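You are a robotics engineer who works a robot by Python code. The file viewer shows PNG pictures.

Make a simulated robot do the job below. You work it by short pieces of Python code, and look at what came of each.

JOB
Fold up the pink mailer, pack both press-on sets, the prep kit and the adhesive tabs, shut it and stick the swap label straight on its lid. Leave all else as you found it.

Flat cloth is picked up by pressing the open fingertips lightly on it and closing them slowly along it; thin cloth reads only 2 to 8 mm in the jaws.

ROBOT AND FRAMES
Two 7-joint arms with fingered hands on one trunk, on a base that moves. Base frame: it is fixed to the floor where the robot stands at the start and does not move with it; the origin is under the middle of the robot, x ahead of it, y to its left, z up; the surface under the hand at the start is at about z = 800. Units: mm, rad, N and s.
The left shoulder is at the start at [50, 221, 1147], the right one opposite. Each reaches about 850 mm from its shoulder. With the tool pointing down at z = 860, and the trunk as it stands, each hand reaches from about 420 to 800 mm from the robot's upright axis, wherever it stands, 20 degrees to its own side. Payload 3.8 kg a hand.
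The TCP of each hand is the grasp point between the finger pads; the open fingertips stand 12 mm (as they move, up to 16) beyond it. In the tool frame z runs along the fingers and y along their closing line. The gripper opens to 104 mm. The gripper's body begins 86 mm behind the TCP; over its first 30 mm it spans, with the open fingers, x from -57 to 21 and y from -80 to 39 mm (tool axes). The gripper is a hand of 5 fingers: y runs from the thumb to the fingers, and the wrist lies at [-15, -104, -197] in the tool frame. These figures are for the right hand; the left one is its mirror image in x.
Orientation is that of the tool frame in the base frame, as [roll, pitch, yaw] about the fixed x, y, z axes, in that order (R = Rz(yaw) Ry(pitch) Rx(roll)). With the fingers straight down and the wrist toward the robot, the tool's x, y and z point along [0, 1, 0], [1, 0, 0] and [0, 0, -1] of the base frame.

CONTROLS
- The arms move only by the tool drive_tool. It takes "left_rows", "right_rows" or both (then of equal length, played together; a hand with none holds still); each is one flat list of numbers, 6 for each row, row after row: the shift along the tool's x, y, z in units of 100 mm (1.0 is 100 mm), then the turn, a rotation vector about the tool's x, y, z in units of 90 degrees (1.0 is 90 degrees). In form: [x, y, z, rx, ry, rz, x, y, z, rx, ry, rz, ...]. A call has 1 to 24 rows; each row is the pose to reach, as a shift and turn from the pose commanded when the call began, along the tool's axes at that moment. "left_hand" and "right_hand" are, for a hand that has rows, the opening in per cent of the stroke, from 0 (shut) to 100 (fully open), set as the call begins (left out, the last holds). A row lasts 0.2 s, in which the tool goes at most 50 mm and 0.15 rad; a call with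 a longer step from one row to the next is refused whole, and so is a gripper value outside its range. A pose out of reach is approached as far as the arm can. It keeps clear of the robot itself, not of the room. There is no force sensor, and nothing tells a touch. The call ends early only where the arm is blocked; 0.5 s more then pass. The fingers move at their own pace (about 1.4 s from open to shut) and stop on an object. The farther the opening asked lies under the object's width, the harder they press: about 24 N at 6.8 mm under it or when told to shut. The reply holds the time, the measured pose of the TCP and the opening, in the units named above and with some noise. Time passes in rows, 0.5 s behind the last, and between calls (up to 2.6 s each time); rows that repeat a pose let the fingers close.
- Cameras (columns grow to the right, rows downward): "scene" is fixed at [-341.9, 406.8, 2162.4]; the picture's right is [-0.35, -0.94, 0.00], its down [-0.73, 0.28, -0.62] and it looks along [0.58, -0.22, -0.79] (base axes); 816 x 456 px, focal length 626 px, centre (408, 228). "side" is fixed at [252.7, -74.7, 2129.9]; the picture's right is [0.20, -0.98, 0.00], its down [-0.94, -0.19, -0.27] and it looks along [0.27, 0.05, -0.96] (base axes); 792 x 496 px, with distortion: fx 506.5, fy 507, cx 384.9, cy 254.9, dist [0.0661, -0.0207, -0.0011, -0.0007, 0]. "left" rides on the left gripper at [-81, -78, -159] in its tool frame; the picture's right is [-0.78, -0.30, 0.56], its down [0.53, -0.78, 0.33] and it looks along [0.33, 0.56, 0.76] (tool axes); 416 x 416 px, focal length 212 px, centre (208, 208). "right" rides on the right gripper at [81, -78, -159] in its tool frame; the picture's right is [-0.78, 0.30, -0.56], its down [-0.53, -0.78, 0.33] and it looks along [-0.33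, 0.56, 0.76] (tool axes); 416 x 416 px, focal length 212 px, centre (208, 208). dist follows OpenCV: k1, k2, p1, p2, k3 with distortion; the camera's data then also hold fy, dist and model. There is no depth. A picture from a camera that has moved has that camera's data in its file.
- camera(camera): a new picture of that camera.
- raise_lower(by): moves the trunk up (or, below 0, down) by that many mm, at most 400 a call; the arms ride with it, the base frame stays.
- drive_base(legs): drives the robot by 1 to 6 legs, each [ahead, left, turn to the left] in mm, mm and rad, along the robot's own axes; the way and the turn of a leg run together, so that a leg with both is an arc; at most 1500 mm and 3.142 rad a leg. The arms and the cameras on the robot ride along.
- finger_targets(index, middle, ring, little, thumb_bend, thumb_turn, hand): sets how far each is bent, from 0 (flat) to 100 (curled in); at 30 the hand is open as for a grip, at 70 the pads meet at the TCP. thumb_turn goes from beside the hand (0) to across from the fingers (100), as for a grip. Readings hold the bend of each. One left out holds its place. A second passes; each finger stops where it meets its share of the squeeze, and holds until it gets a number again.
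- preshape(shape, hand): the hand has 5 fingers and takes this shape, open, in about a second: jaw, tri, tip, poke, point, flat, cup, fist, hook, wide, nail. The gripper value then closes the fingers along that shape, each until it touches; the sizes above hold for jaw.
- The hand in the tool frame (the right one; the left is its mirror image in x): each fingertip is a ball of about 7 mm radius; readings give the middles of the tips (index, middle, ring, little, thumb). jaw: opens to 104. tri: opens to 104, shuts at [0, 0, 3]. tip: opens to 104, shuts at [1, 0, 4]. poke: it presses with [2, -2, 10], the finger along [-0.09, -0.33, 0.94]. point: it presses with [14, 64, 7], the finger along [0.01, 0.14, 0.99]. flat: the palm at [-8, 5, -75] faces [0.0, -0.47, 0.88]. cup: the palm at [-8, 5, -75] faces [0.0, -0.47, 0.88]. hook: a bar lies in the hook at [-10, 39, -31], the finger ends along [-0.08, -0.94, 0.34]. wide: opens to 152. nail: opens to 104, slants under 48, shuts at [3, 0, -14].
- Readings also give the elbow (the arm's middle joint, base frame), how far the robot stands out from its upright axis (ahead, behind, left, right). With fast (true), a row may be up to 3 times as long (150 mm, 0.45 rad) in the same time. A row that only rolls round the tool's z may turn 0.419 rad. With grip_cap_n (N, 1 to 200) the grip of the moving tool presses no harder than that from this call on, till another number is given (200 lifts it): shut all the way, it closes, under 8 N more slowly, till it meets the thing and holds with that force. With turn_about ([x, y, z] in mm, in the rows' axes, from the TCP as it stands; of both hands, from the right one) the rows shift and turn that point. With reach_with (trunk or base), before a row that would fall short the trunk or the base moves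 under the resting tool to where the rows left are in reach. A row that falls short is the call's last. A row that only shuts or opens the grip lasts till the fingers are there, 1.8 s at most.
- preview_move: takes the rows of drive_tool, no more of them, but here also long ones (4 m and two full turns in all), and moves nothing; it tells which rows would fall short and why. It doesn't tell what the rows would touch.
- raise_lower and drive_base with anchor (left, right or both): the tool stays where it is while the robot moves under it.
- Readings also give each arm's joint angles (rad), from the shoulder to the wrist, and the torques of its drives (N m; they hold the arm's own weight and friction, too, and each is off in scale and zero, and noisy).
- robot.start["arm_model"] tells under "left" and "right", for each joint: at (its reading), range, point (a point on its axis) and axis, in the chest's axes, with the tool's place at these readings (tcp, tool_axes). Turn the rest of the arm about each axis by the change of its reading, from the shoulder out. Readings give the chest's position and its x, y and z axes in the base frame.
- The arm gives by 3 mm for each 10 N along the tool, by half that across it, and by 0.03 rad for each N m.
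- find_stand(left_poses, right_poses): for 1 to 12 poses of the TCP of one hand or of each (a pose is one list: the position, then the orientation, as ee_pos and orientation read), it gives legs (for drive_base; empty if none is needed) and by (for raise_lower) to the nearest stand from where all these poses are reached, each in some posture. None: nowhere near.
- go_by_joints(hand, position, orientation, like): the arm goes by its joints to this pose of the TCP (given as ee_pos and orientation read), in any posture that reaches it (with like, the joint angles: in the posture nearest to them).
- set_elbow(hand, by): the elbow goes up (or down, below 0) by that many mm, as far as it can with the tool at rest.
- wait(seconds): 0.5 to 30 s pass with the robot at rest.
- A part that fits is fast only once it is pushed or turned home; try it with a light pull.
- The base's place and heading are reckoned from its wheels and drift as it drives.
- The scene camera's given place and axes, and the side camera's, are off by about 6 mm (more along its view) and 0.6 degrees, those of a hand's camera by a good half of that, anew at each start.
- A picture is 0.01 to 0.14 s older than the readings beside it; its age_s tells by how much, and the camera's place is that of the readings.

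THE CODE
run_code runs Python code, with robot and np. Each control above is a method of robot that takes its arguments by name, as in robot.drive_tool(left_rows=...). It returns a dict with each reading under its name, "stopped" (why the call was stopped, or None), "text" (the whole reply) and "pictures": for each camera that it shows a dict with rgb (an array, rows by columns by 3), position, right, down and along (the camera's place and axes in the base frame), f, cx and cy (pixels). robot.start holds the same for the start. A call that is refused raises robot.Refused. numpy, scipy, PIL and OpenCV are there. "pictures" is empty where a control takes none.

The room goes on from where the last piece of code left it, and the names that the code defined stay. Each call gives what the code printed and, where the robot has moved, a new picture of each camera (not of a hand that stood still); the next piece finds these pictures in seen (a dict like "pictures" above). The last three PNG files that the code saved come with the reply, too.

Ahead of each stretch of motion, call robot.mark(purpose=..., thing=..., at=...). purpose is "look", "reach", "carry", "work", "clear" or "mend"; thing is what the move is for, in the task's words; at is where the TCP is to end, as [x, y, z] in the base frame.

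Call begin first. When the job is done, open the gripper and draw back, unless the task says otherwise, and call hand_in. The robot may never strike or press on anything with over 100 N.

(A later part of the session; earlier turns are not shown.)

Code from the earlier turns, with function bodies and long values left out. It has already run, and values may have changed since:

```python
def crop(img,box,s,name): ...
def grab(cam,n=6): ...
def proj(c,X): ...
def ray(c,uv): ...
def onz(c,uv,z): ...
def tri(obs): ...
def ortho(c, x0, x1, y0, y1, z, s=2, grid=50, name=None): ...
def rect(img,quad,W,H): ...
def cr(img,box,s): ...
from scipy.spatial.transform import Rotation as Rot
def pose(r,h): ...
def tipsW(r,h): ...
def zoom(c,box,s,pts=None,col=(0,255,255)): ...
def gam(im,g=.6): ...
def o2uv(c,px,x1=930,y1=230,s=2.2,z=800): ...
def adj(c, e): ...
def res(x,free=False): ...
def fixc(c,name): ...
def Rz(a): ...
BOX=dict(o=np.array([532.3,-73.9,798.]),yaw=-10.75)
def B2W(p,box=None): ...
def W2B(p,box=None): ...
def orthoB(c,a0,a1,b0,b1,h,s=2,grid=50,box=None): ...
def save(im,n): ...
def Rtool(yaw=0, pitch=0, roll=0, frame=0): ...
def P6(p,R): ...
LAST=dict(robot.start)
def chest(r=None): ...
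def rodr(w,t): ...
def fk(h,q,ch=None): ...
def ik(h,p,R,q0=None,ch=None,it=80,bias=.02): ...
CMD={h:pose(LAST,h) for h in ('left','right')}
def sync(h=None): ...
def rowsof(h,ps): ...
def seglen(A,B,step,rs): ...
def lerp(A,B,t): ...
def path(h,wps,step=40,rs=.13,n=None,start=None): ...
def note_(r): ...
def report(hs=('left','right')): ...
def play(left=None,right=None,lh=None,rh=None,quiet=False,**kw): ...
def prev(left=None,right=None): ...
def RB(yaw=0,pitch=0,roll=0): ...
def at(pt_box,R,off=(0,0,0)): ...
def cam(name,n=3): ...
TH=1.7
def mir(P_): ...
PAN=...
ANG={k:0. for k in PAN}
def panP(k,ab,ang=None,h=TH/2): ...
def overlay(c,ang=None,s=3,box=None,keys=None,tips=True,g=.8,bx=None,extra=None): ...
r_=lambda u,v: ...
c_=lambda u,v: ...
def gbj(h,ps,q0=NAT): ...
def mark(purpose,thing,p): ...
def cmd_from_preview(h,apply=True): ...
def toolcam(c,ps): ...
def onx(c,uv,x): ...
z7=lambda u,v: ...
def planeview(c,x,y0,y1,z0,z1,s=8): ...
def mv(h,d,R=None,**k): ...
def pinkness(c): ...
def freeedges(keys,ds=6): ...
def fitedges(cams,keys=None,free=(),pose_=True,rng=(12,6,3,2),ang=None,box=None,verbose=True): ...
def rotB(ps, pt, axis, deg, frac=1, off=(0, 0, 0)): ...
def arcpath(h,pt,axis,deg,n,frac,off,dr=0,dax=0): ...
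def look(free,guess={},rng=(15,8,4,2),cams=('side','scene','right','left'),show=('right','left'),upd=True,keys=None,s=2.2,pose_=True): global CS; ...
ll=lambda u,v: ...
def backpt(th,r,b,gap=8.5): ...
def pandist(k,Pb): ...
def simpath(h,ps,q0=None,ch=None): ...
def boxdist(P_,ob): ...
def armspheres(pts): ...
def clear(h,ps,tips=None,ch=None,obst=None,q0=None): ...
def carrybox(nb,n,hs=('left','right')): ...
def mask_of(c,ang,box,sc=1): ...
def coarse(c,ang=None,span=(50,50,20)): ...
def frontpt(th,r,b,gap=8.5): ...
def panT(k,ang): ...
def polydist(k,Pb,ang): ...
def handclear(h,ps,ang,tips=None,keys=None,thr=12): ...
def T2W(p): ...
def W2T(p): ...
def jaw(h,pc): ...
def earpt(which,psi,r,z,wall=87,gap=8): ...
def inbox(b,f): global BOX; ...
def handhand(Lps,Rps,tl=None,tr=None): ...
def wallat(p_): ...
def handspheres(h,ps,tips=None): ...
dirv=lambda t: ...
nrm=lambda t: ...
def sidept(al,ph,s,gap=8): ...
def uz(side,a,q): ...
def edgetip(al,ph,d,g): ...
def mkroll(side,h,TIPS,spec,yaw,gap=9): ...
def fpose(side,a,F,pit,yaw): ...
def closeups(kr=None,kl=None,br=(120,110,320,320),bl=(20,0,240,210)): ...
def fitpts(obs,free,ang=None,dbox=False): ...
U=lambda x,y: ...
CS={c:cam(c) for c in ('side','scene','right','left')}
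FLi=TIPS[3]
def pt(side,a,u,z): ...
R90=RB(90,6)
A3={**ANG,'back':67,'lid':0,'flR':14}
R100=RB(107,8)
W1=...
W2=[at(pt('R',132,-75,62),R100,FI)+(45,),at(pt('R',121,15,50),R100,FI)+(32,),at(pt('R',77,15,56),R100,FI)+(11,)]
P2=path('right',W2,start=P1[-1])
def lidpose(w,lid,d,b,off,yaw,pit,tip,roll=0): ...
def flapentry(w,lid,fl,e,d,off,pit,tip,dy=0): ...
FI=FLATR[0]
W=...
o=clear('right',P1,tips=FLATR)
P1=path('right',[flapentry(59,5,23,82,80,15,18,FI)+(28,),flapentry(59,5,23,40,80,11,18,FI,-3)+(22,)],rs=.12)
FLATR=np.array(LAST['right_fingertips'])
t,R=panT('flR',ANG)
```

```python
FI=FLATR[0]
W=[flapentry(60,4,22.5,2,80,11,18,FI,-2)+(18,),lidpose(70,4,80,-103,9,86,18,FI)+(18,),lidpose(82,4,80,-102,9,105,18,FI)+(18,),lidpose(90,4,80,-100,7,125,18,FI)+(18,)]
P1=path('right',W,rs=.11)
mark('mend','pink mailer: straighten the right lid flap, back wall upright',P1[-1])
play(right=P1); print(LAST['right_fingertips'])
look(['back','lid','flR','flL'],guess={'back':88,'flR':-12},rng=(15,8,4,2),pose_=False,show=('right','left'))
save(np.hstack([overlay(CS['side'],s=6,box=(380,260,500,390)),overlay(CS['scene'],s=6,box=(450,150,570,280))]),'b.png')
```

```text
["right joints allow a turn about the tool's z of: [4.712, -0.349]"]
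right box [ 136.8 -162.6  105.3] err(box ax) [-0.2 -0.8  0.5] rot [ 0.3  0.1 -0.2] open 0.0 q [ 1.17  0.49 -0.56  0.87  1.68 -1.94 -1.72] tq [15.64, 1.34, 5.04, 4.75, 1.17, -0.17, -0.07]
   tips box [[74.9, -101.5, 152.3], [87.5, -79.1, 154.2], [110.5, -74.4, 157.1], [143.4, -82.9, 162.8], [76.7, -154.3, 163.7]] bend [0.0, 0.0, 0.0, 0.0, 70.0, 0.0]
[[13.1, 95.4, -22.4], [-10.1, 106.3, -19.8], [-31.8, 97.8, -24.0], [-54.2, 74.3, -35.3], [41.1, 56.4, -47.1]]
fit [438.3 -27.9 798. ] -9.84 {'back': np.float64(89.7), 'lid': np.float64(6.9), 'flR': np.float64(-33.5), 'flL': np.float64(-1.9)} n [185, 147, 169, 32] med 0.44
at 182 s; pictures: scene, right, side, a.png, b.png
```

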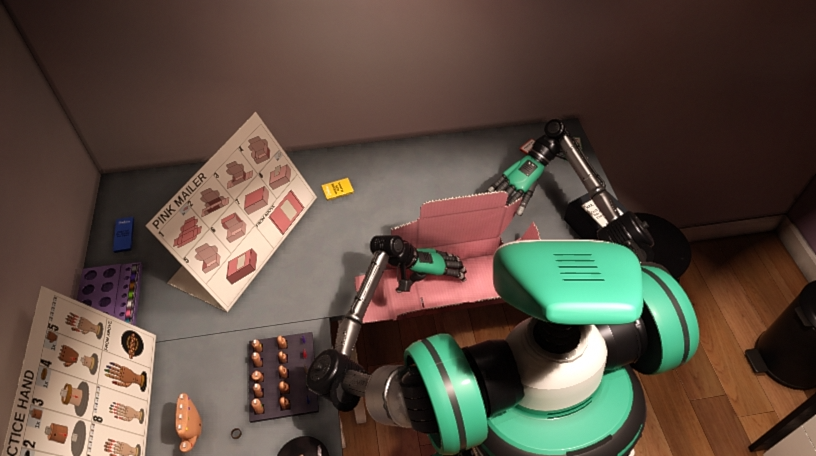

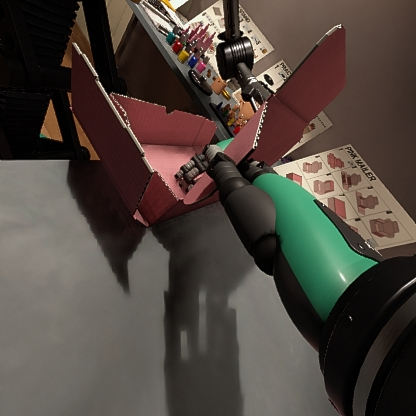

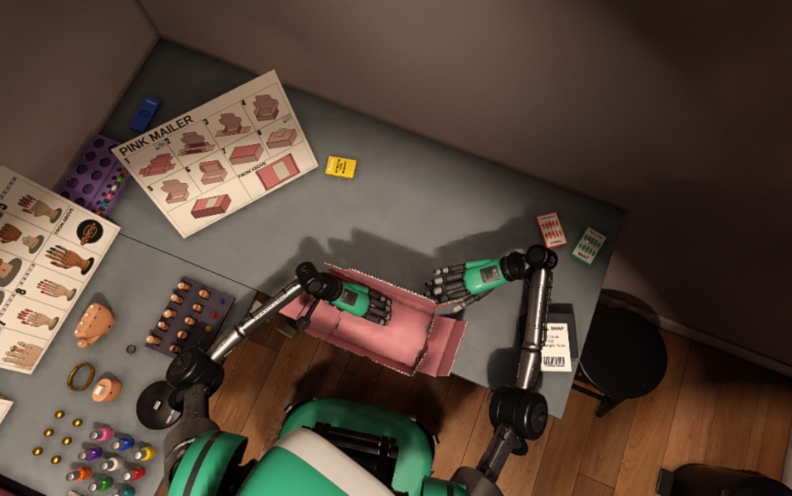

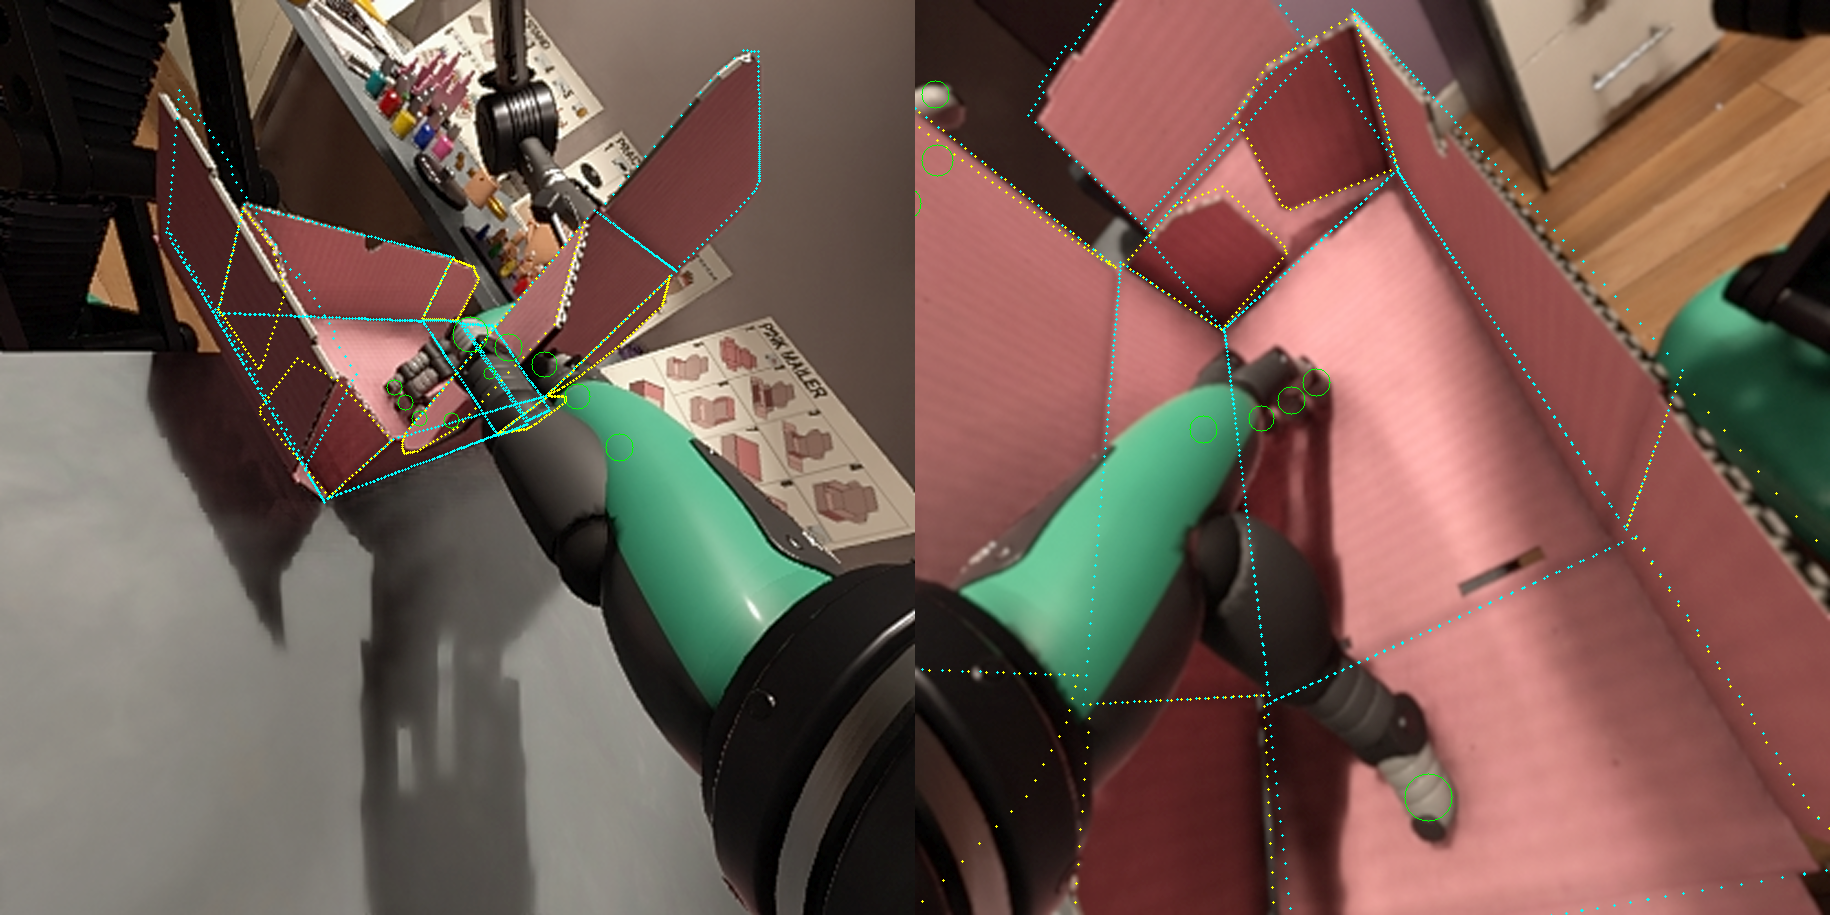

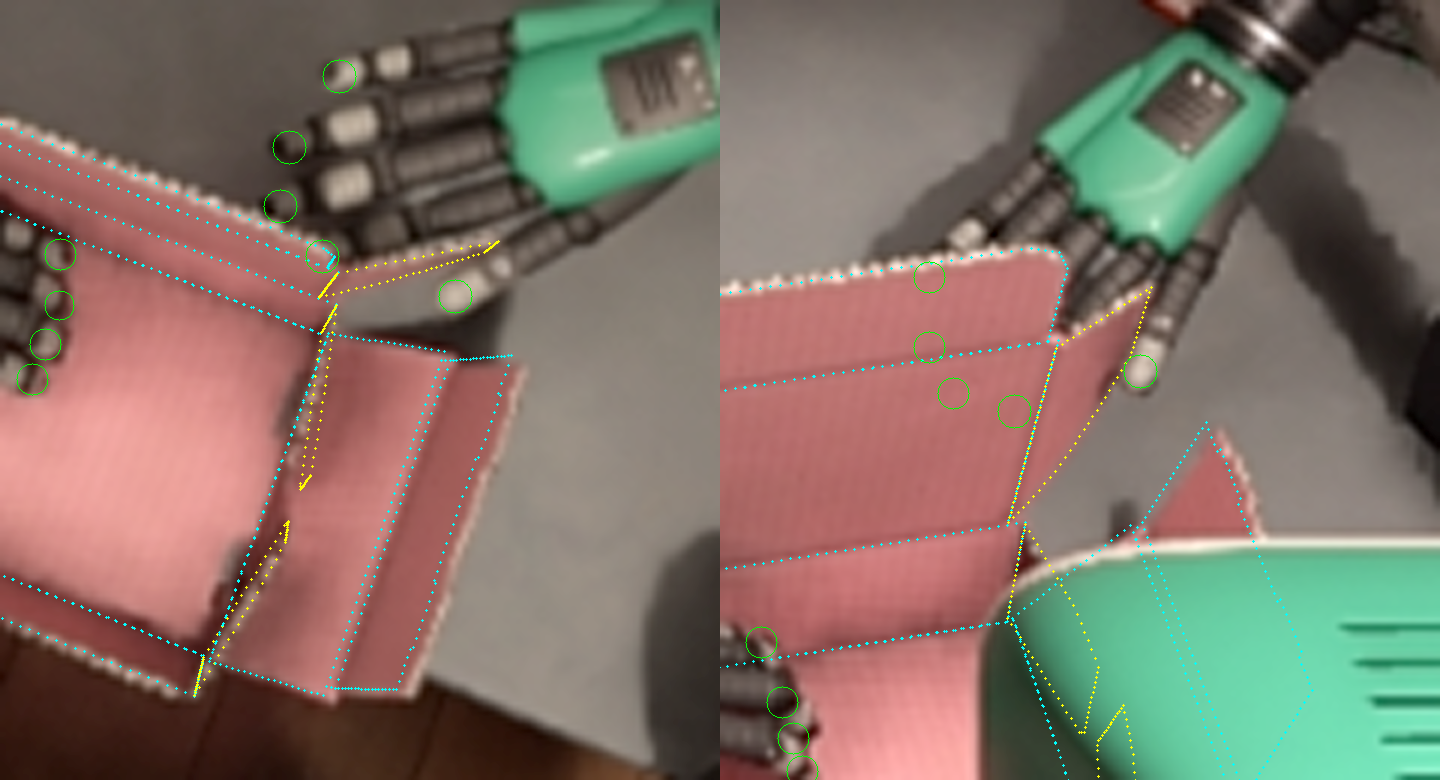

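```python
FLi=FLATR[3]; ANG.update(outR=49,lid=6,flR=-8,back=82,beR=82)
W=[lidpose(86,6,80,-102,8,104,18,FI)+(18,),lidpose(83,6,80,-106,8,96,18,FI)+(18,),flapentry(83,6,-6,70,82,11,18,FI)+(26,),flapentry(83,6,-6,100,80,11,15,FI)+(35,)]
RF=RB(80,4)
W2=[at(pt('R',-20,-135,140),RB(88,10),FLi)+(45,),at(pt('R',-125,-60,85),RF,FLi)+(45,),at(pt('R',-114,12,56),RF,FLi)+(32,),at(pt('R',-79,12,58),RF,FLi)+(10,)]
P1=path('right',W+W2,rs=.12); print(len(P1)); o=clear('right',P1); print(np.array([x[0][3] for x in o]).round(2))
for i,P_ in enumerate(P1): print(W2B(P_[0]+P_[1]@FLi).round(0),handclear('right',P_,{**ANG,'front':73 if i<len(P1)-1 else 90},thr=10))
print(handhand([CMD['left']],P1)); prev(right=P1);
```

```text
22
right n 22 ikerr 56.4 q [-0.49  0.74  0.19  2.49  1.2  -1.25 -0.75] elbow [ -53. -423.  958.] min elbow z 958 {}
[1.02 1.15 1.28 1.36 1.36 1.3  1.24 1.18 1.43 1.65 1.84 2.01 2.18 2.34
 2.49 2.49 2.49 2.49 2.49 2.49 2.49 2.49]
[147. -90. 160.] {'lid': (-4.1, 23), 'flR': (-7.9, 20)}
[150. -99. 159.] {'lid': (-1.7, 18), 'flR': (-8.8, 20)}
[ 154. -108.  158.] {'lid': (-5.0, 18), 'flR': (-9.4, 20)}
[ 158. -119.  155.] {'lid': (-7.1, 18), 'flR': (-7.8, 22)}
[ 163. -139.  154.] {'lid': (7.1, 18), 'flR': (-6.6, 21)}
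[ 166. -165.  155.] {'flR': (-5.2, 19)}
[ 170. -190.  156.] {'flR': (-3.4, 18)}
[ 173. -221.  155.] {}
[ 134. -229.  152.] {}
[  92. -236.  149.] {'inR': (6.8, 23)}
[  50. -242.  145.] {}
[   8. -249.  142.] {}
[ -31. -246.  134.] {}
[ -62. -223.  118.] {'inR': (7.8, 28)}
[ -94. -200.  101.] {}
[-125. -178.   85.] {}
[-120. -149.   73.] {}
[-116. -120.   61.] {}
[-109. -106.   56.] {'front': (6.7, 33), 'feR': (7.6, 34)}
[ -99. -106.   57.] {'front': (-2.9, 33), 'feR': (-1.8, 34)}
[ -89. -107.   57.] {'front': (-6.2, 34), 'feR': (-7.6, 34)}
[ -79. -107.   58.] {'front': (-4.9, 33), 'feR': (-1.4, 34)}
118
right hand would fall short: row 16, 17, 18, 19, 20, 21, 22 (row 16: joint 4 at its end (1 is at the shoulder); short by 39.0 mm and 0.052 rad; the last pose is in reach with the trunk moved by 50.0 mm; with reach_with the robot looks for a place from which the rows are in reach)
at 182 s; pictures: scene, side
```

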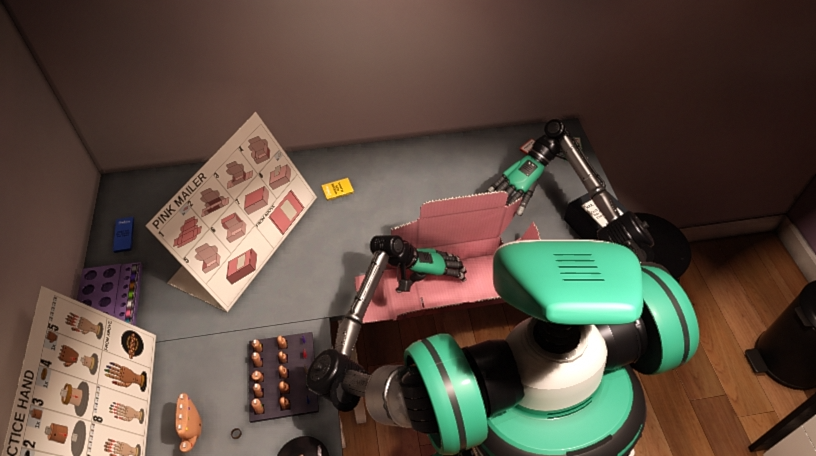

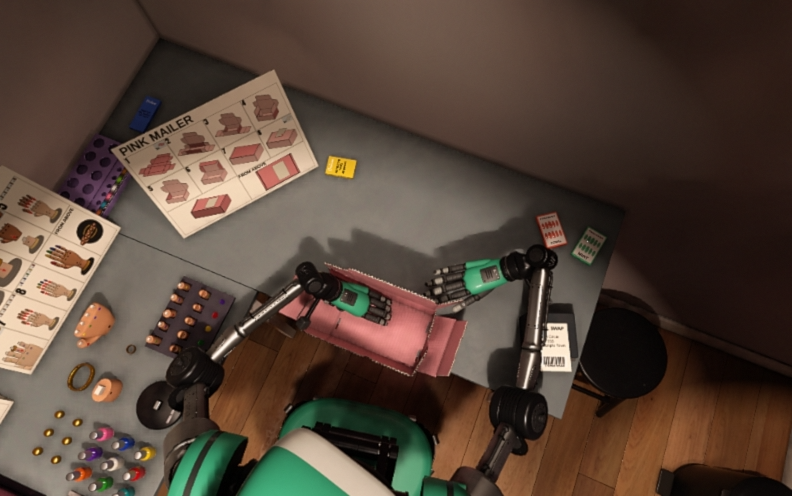

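```python
RF=RB(81,34)
W2=[at(pt('R',-15,-142,135),RB(88,20),FLi)+(45,),at(pt('R',-122,-75,75),RF,FLi)+(45,),at(pt('R',-113,12,57),RF,FLi)+(32,),at(pt('R',-79,12,59),RF,FLi)+(10,)]
P1=path('right',W+W2,rs=.12); print(len(P1)); o=clear('right',P1); print(np.array([x[0][3] for x in o]).round(2))
for i,P_ in enumerate(P1[7:]): print(W2B(P_[0]+P_[1]@FLi).round(0),handclear('right',P_,{**ANG,'front':73 if i+7<len(P1)-1 else 90},thr=12))
print(handhand([CMD['left']],P1)); prev(right=P1);
```

```text
23
right n 23 ikerr 0.0 q [-0.56  0.43  0.22  2.22  1.69 -1.17 -1.45] elbow [ -99. -348.  926.] min elbow z 926 {}
[1.01 1.15 1.27 1.35 1.36 1.31 1.25 1.19 1.36 1.56 1.74 1.88 2.01 2.1
 2.17 2.21 2.24 2.26 2.28 2.27 2.25 2.24 2.22]
[ 173. -215.  155.] {}
[ 144. -229.  152.] {}
[ 103. -237.  148.] {'inR': (9.4, 23)}
[  62. -245.  143.] {}
[  21. -253.  139.] {}
[ -18. -258.  133.] {}
[ -47. -240.  117.] {}
[ -76. -222.  101.] {}
[-105. -204.   85.] {}
[-121. -181.   72.] {}
[-118. -150.   66.] {}
[-114. -120.   60.] {}
[-108. -107.   57.] {'front': (5.8, 33), 'feR': (8.2, 33)}
[ -98. -107.   58.] {'front': (-3.6, 33), 'feR': (0.8, 34)}
[ -89. -106.   58.] {'front': (-5.1, 33), 'feR': (-4.4, 34)}
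[ -79. -107.   59.] {'front': (-4.8, 33), 'feR': (0.1, 34), 'outR': (8.7, 37)}
123
every row is in reach
at 182 s; pictures: scene, side
```

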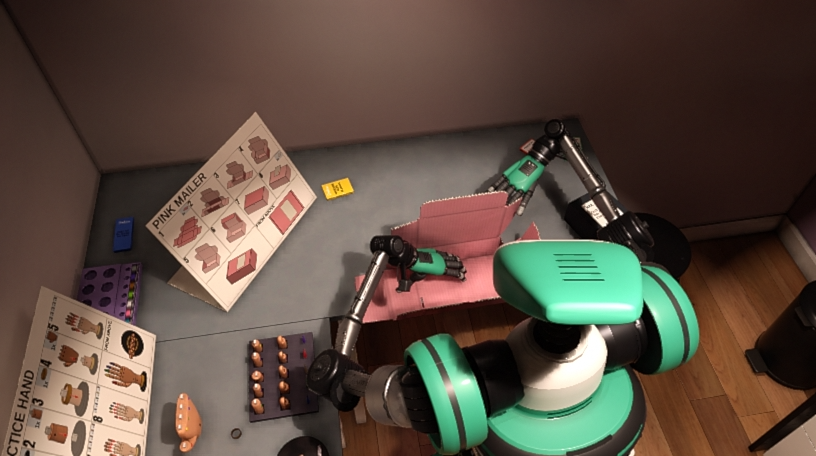

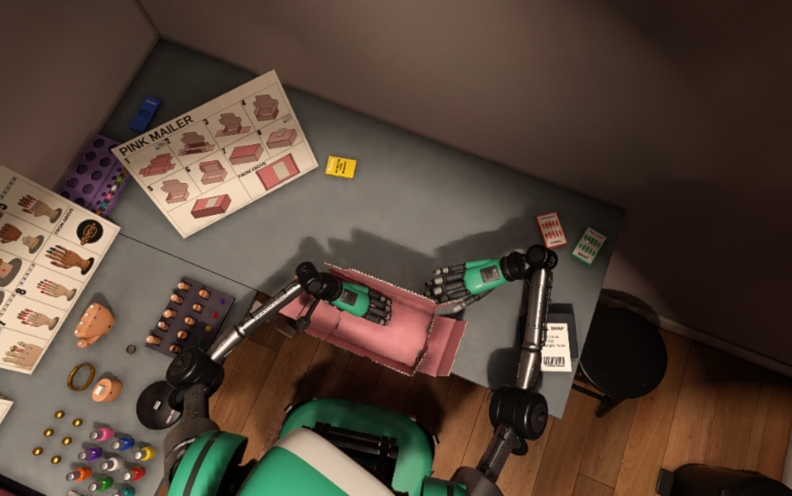

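```python
P1=path('right',W,rs=.12)
mark('clear','pink mailer: right lid flap',P1[-1])
play(right=P1,quiet=True)
look(['back','lid','flR','flL','outR'],rng=(15,8,4,2),pose_=False,show=('right','left'))
print(panP('flR',PAN['flR'][3]).round(0).tolist())
save(np.hstack([overlay(CS['side'],s=6,box=(380,260,500,390)),overlay(CS['scene'],s=6,box=(450,150,570,280))]),'b.png')
```

```text
["right joints allow a turn about the tool's z of: [4.363, -1.571]"]
fit [438.3 -27.9 798. ] -9.85 {'back': np.float64(82.1), 'lid': np.float64(6.6), 'flR': np.float64(-8.8), 'flL': np.float64(-2.2), 'outR': np.float64(48.7)} n [245, 165, 197, 50] med 0.31
[[84.0, -108.0, 75.0], [86.0, -120.0, 77.0], [89.0, -136.0, 85.0], [92.0, -150.0, 102.0], [96.0, -171.0, 137.0], [97.0, -171.0, 189.0], [87.0, -108.0, 211.0]]
at 184 s; pictures: scene, right, side, a.png, b.png
```

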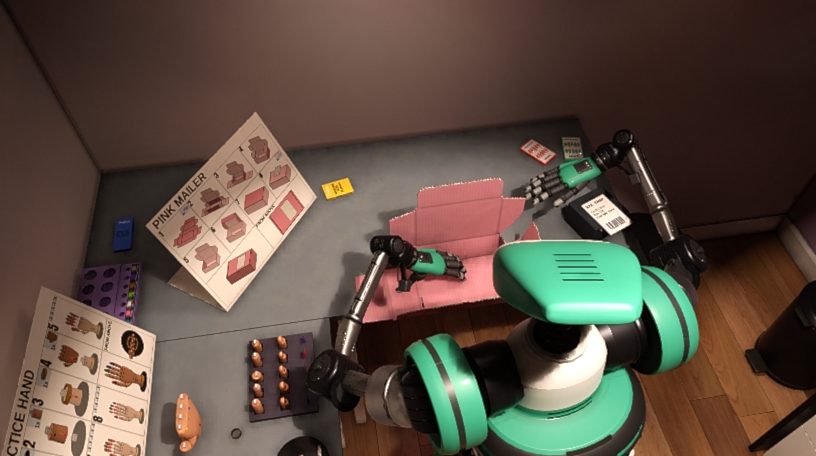

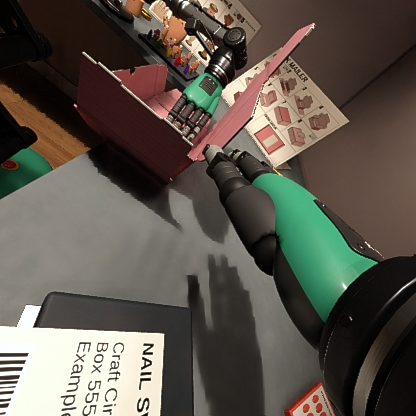

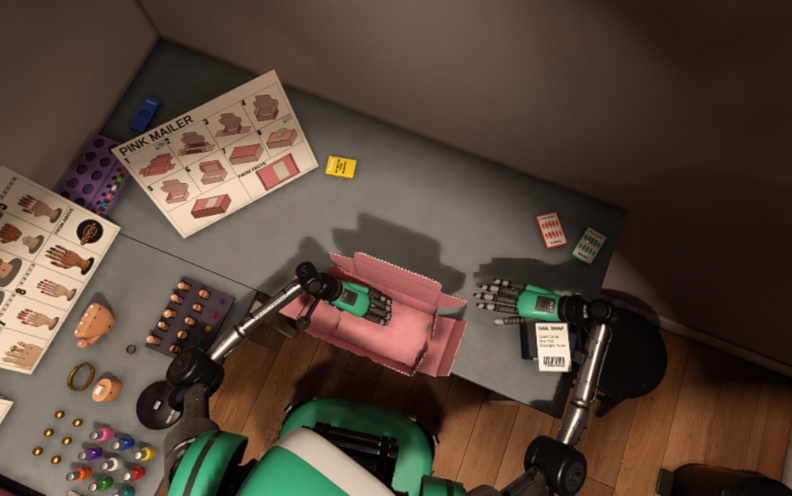

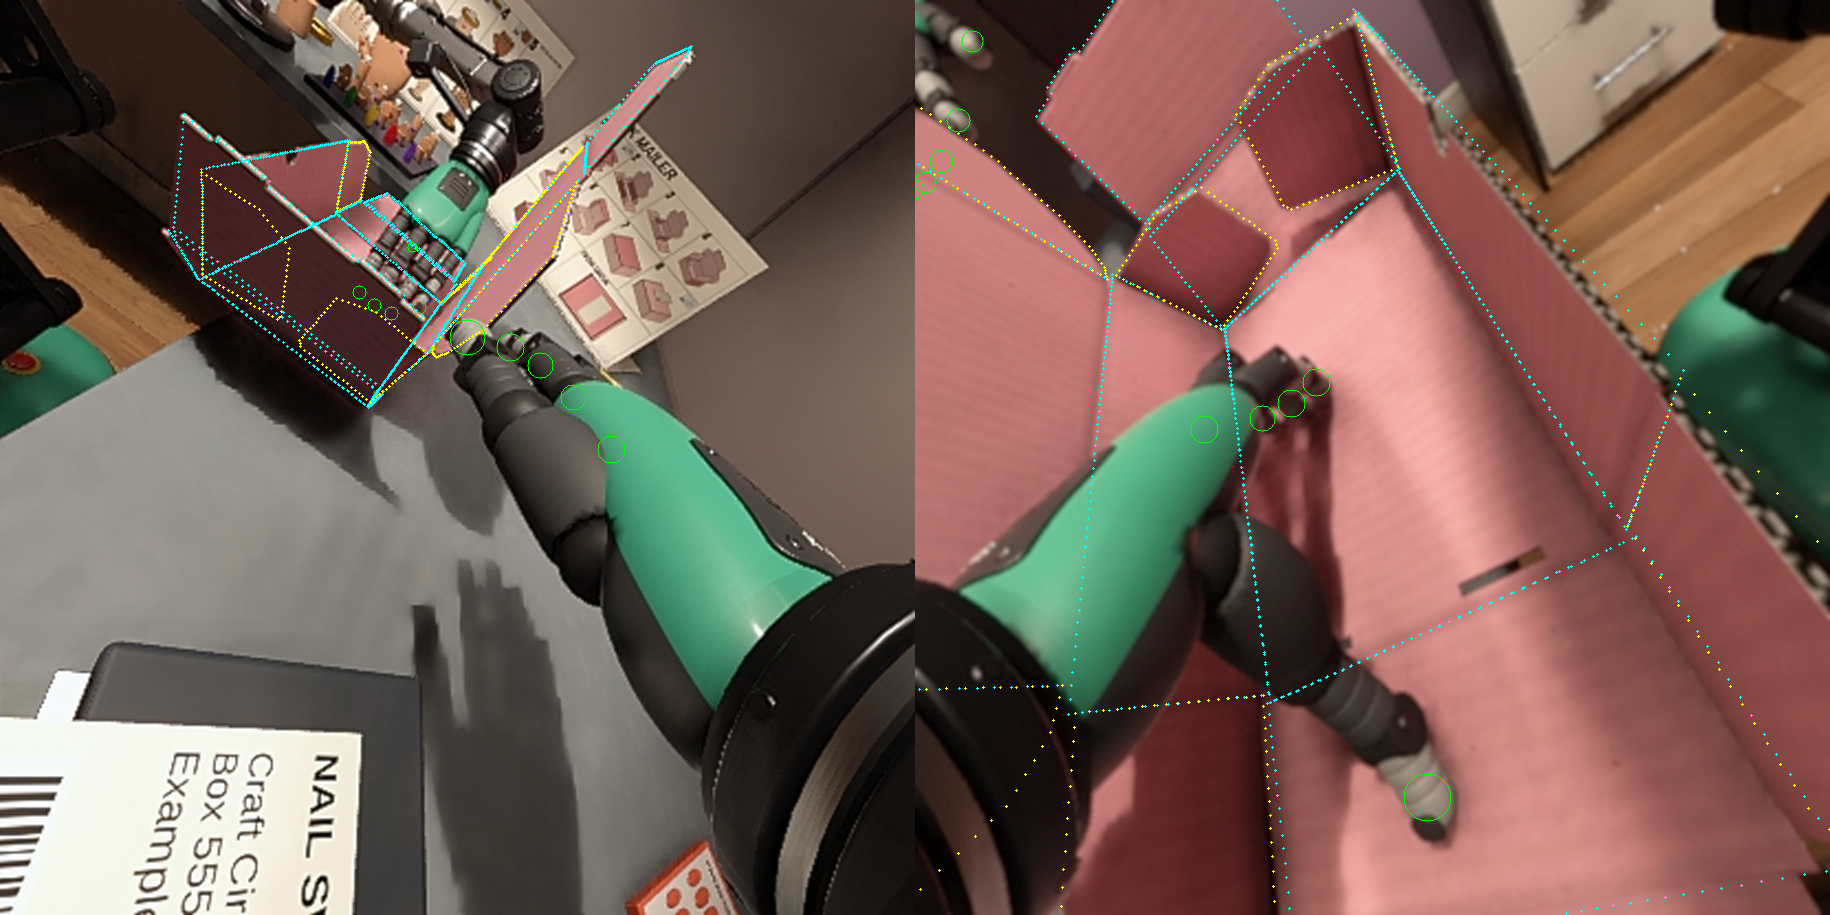

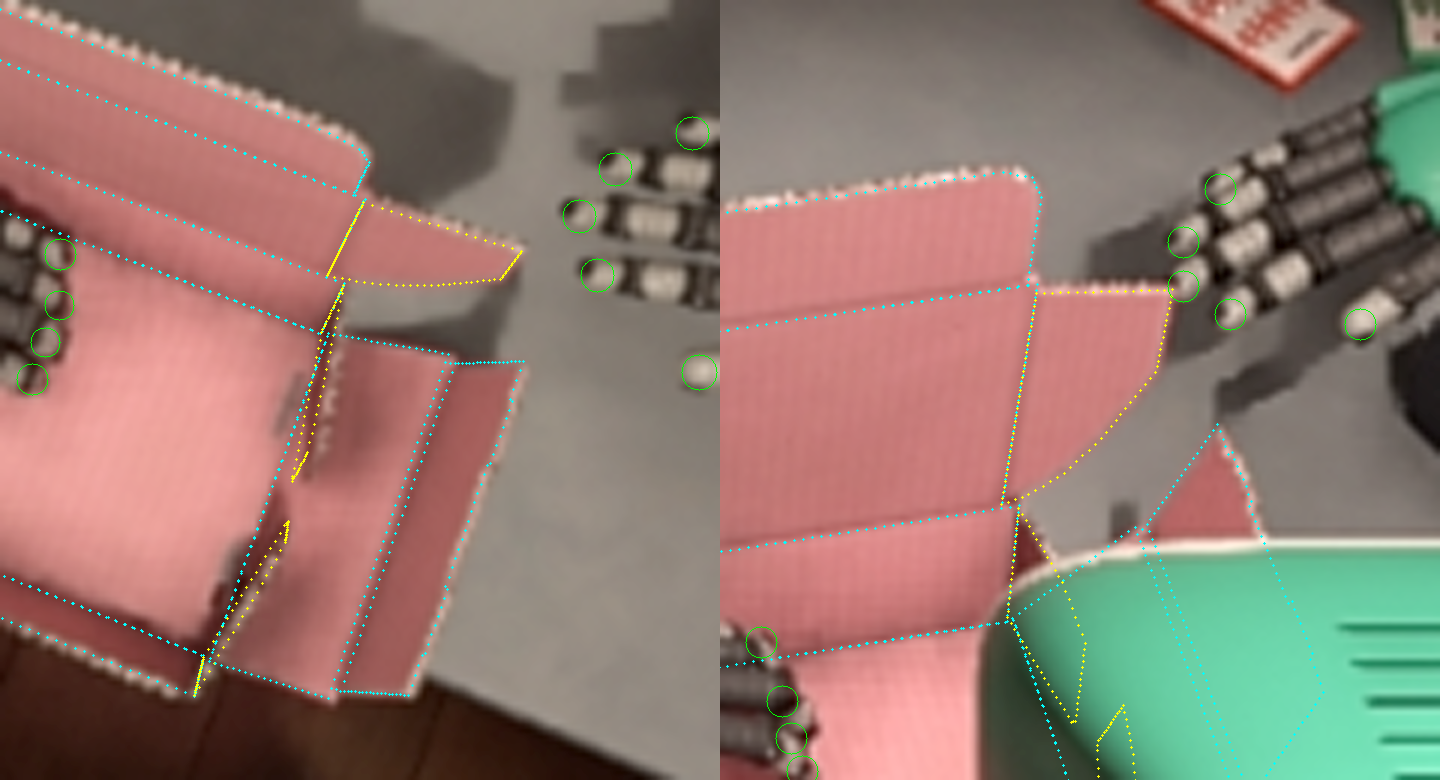

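```python
W2=[at(pt('R',100,-128,150),RB(92,17),FLi)+(45,),at(pt('R',-15,-146,135),RB(88,22),FLi)+(45,),at(pt('R',-122,-78,75),RF,FLi)+(45,),at(pt('R',-113,12,57),RF,FLi)+(32,),at(pt('R',-78,12,59),RF,FLi)+(10,)]
P1=path('right',W2,rs=.12)
mark('mend','pink mailer: set the front wall upright',P1[-1])
play(right=P1)
CS={c:cam(c) for c in ('side','left','right')}; ANG['front']=90
save(np.hstack([overlay(CS[c],s=2.2) for c in ('right','left')]),'a.png')
save(overlay(CS['side'],s=5,box=(320,270,520,430)),'b.png')
```

```text
["right joints allow a turn about the tool's z of: [1.047, -2.967]"]
right box [-138.5 -140.1  -10.8] err(box ax) [-1.  -0.5 -0.2] rot [-0.  -0.1  0.3] open 0.0 q [-0.54  0.35  0.25  2.22  1.64 -1.25 -1.45] tq [0.63, 3.08, 3.15, 5.6, 1.05, 0.5, 0.01]
   tips box [[-139.9, -74.6, 60.0], [-117.0, -65.5, 65.1], [-97.0, -78.1, 63.9], [-78.6, -106.5, 60.8], [-174.4, -114.0, 58.1]] bend [1.0, 0.0, 0.0, 0.0, 70.0, 0.0]
at 188 s; pictures: scene, right, side, a.png, b.png
```

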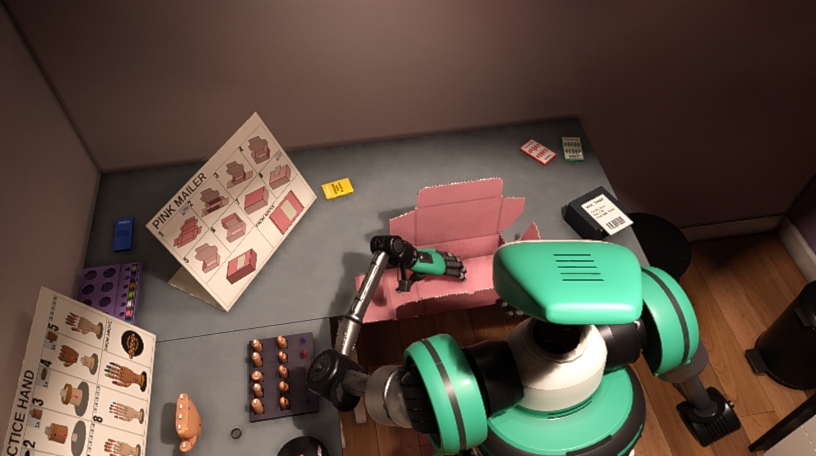

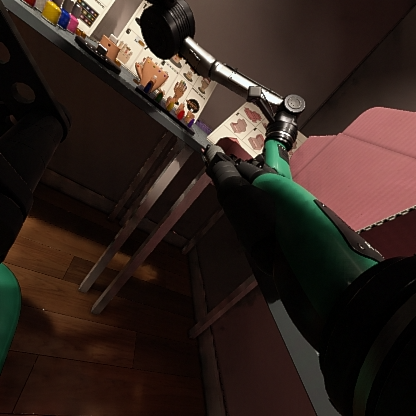

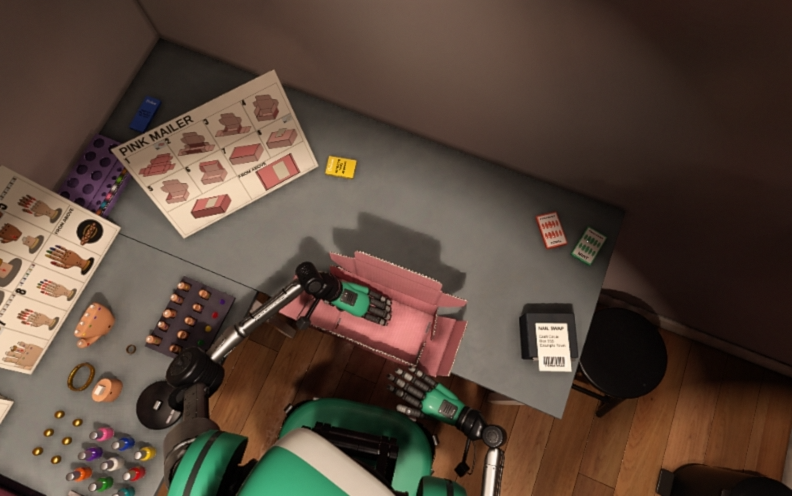

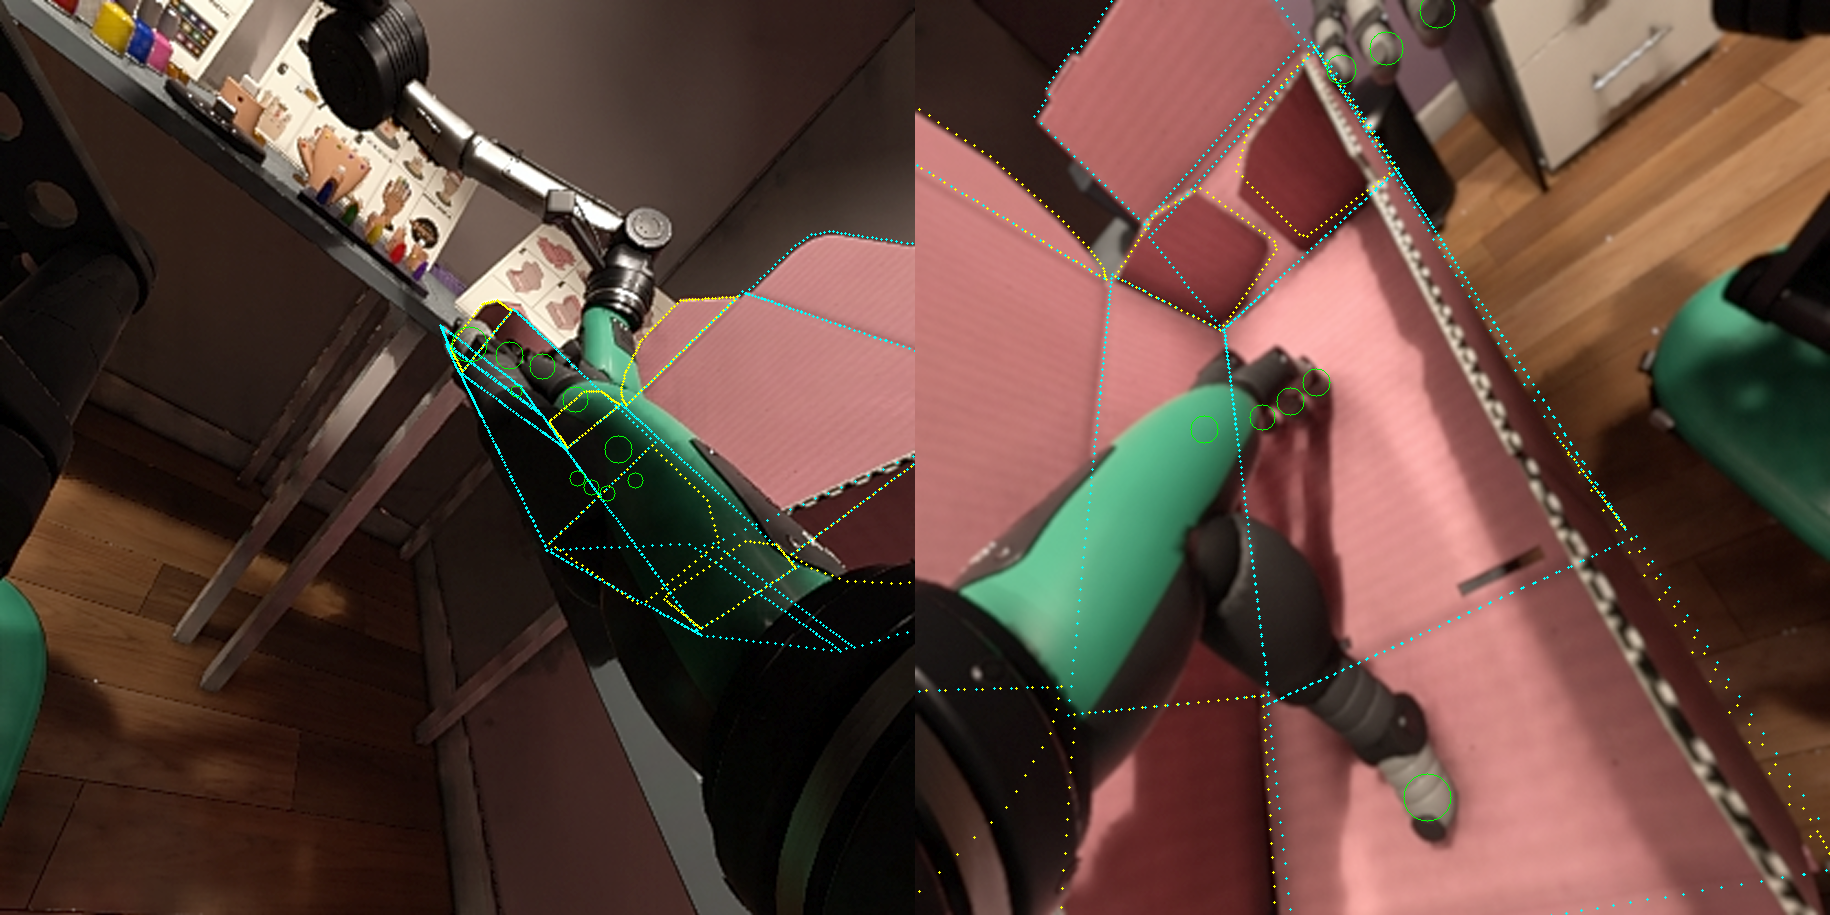

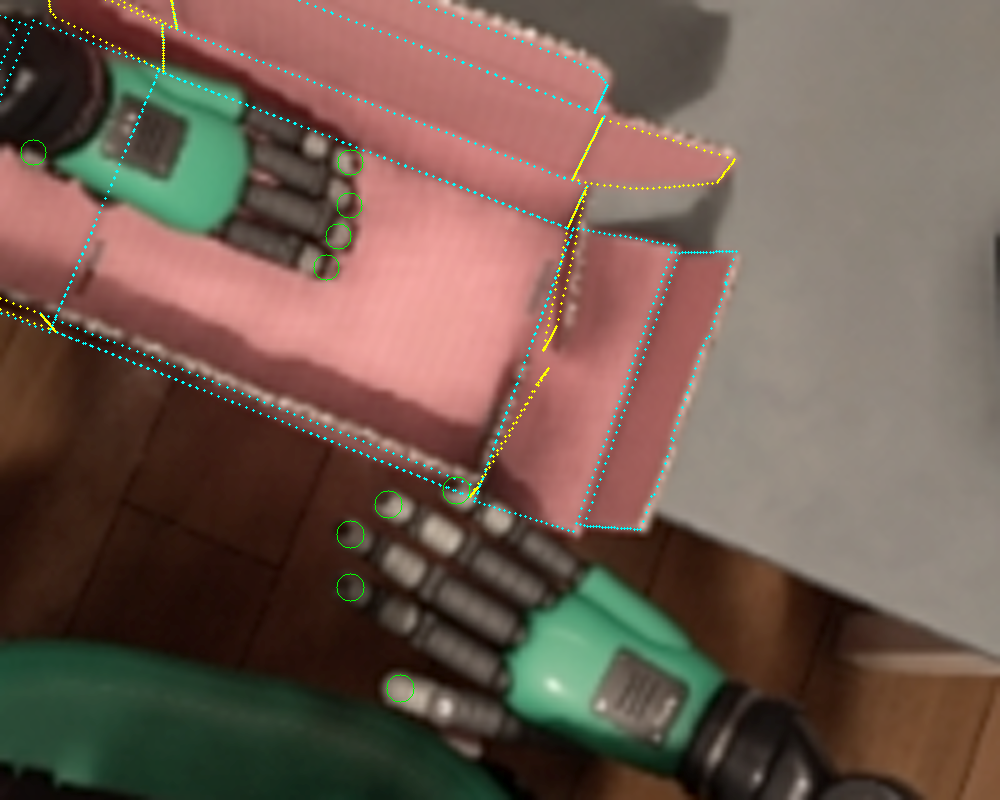

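```python
FMW=np.array([-10.5,84,-14.2])
S_=at(pt('R',-20,-112,112),RB(89,26),FMW)
W2=[at(pt('R',-100,12,58),RF,FLi)+(11,),at(pt('R',-110,-70,75),RF,FLi)+(42,),at(pt('R',-72,-128,100),RB(85,30),FLi)+(42,),S_+(42,)]
P1=path('right',W2,rs=.12); clear('right',P1); print([handclear('right',P_,{**ANG,'front':83},thr=10) for P_ in P1[2:]])
mark('reach','pink mailer: right side wall',S_)
play(right=P1,quiet=True)
note_(robot.preshape(shape='wide',hand='right'))
note_(robot.finger_targets(thumb_bend=88,hand='right')); print(LAST['right_fingertips'],LAST['right_bend'])
look(['back','lid','flR','outR'],guess={'front':83,'feR':82},rng=(8,4,2),pose_=False,show=('right','left'))
save(overlay(CS['side'],s=5,box=(320,270,520,430)),'b.png')
```

```text
right n 9 ikerr 0.0 q [-0.2   0.85  0.42  1.82  2.   -1.53 -1.4 ] elbow [  12. -449.  965.] min elbow z 921 {}
[{}, {}, {}, {}, {}, {}, {}]
["right joints allow a turn about the tool's z of: [3.84, -2.094]"]
[[5.5, 82.1, -14.9], [-11.3, 82.7, -12.8], [-28.3, 83.8, -17.6], [-46.5, 77.8, -38.3], [-5.2, 2.9, -0.1]] [15.0, 16.0, 12.0, 0.0, 90.0, 100.0]
fit [438.3 -27.9 798. ] -9.85 {'back': np.float64(80.8), 'lid': np.float64(7.7), 'flR': np.float64(-8.5), 'outR': np.float64(48.9)} n [227, 172, 123, 63] med 0.3
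at 193 s; pictures: scene, right, side, a.png, b.png
```

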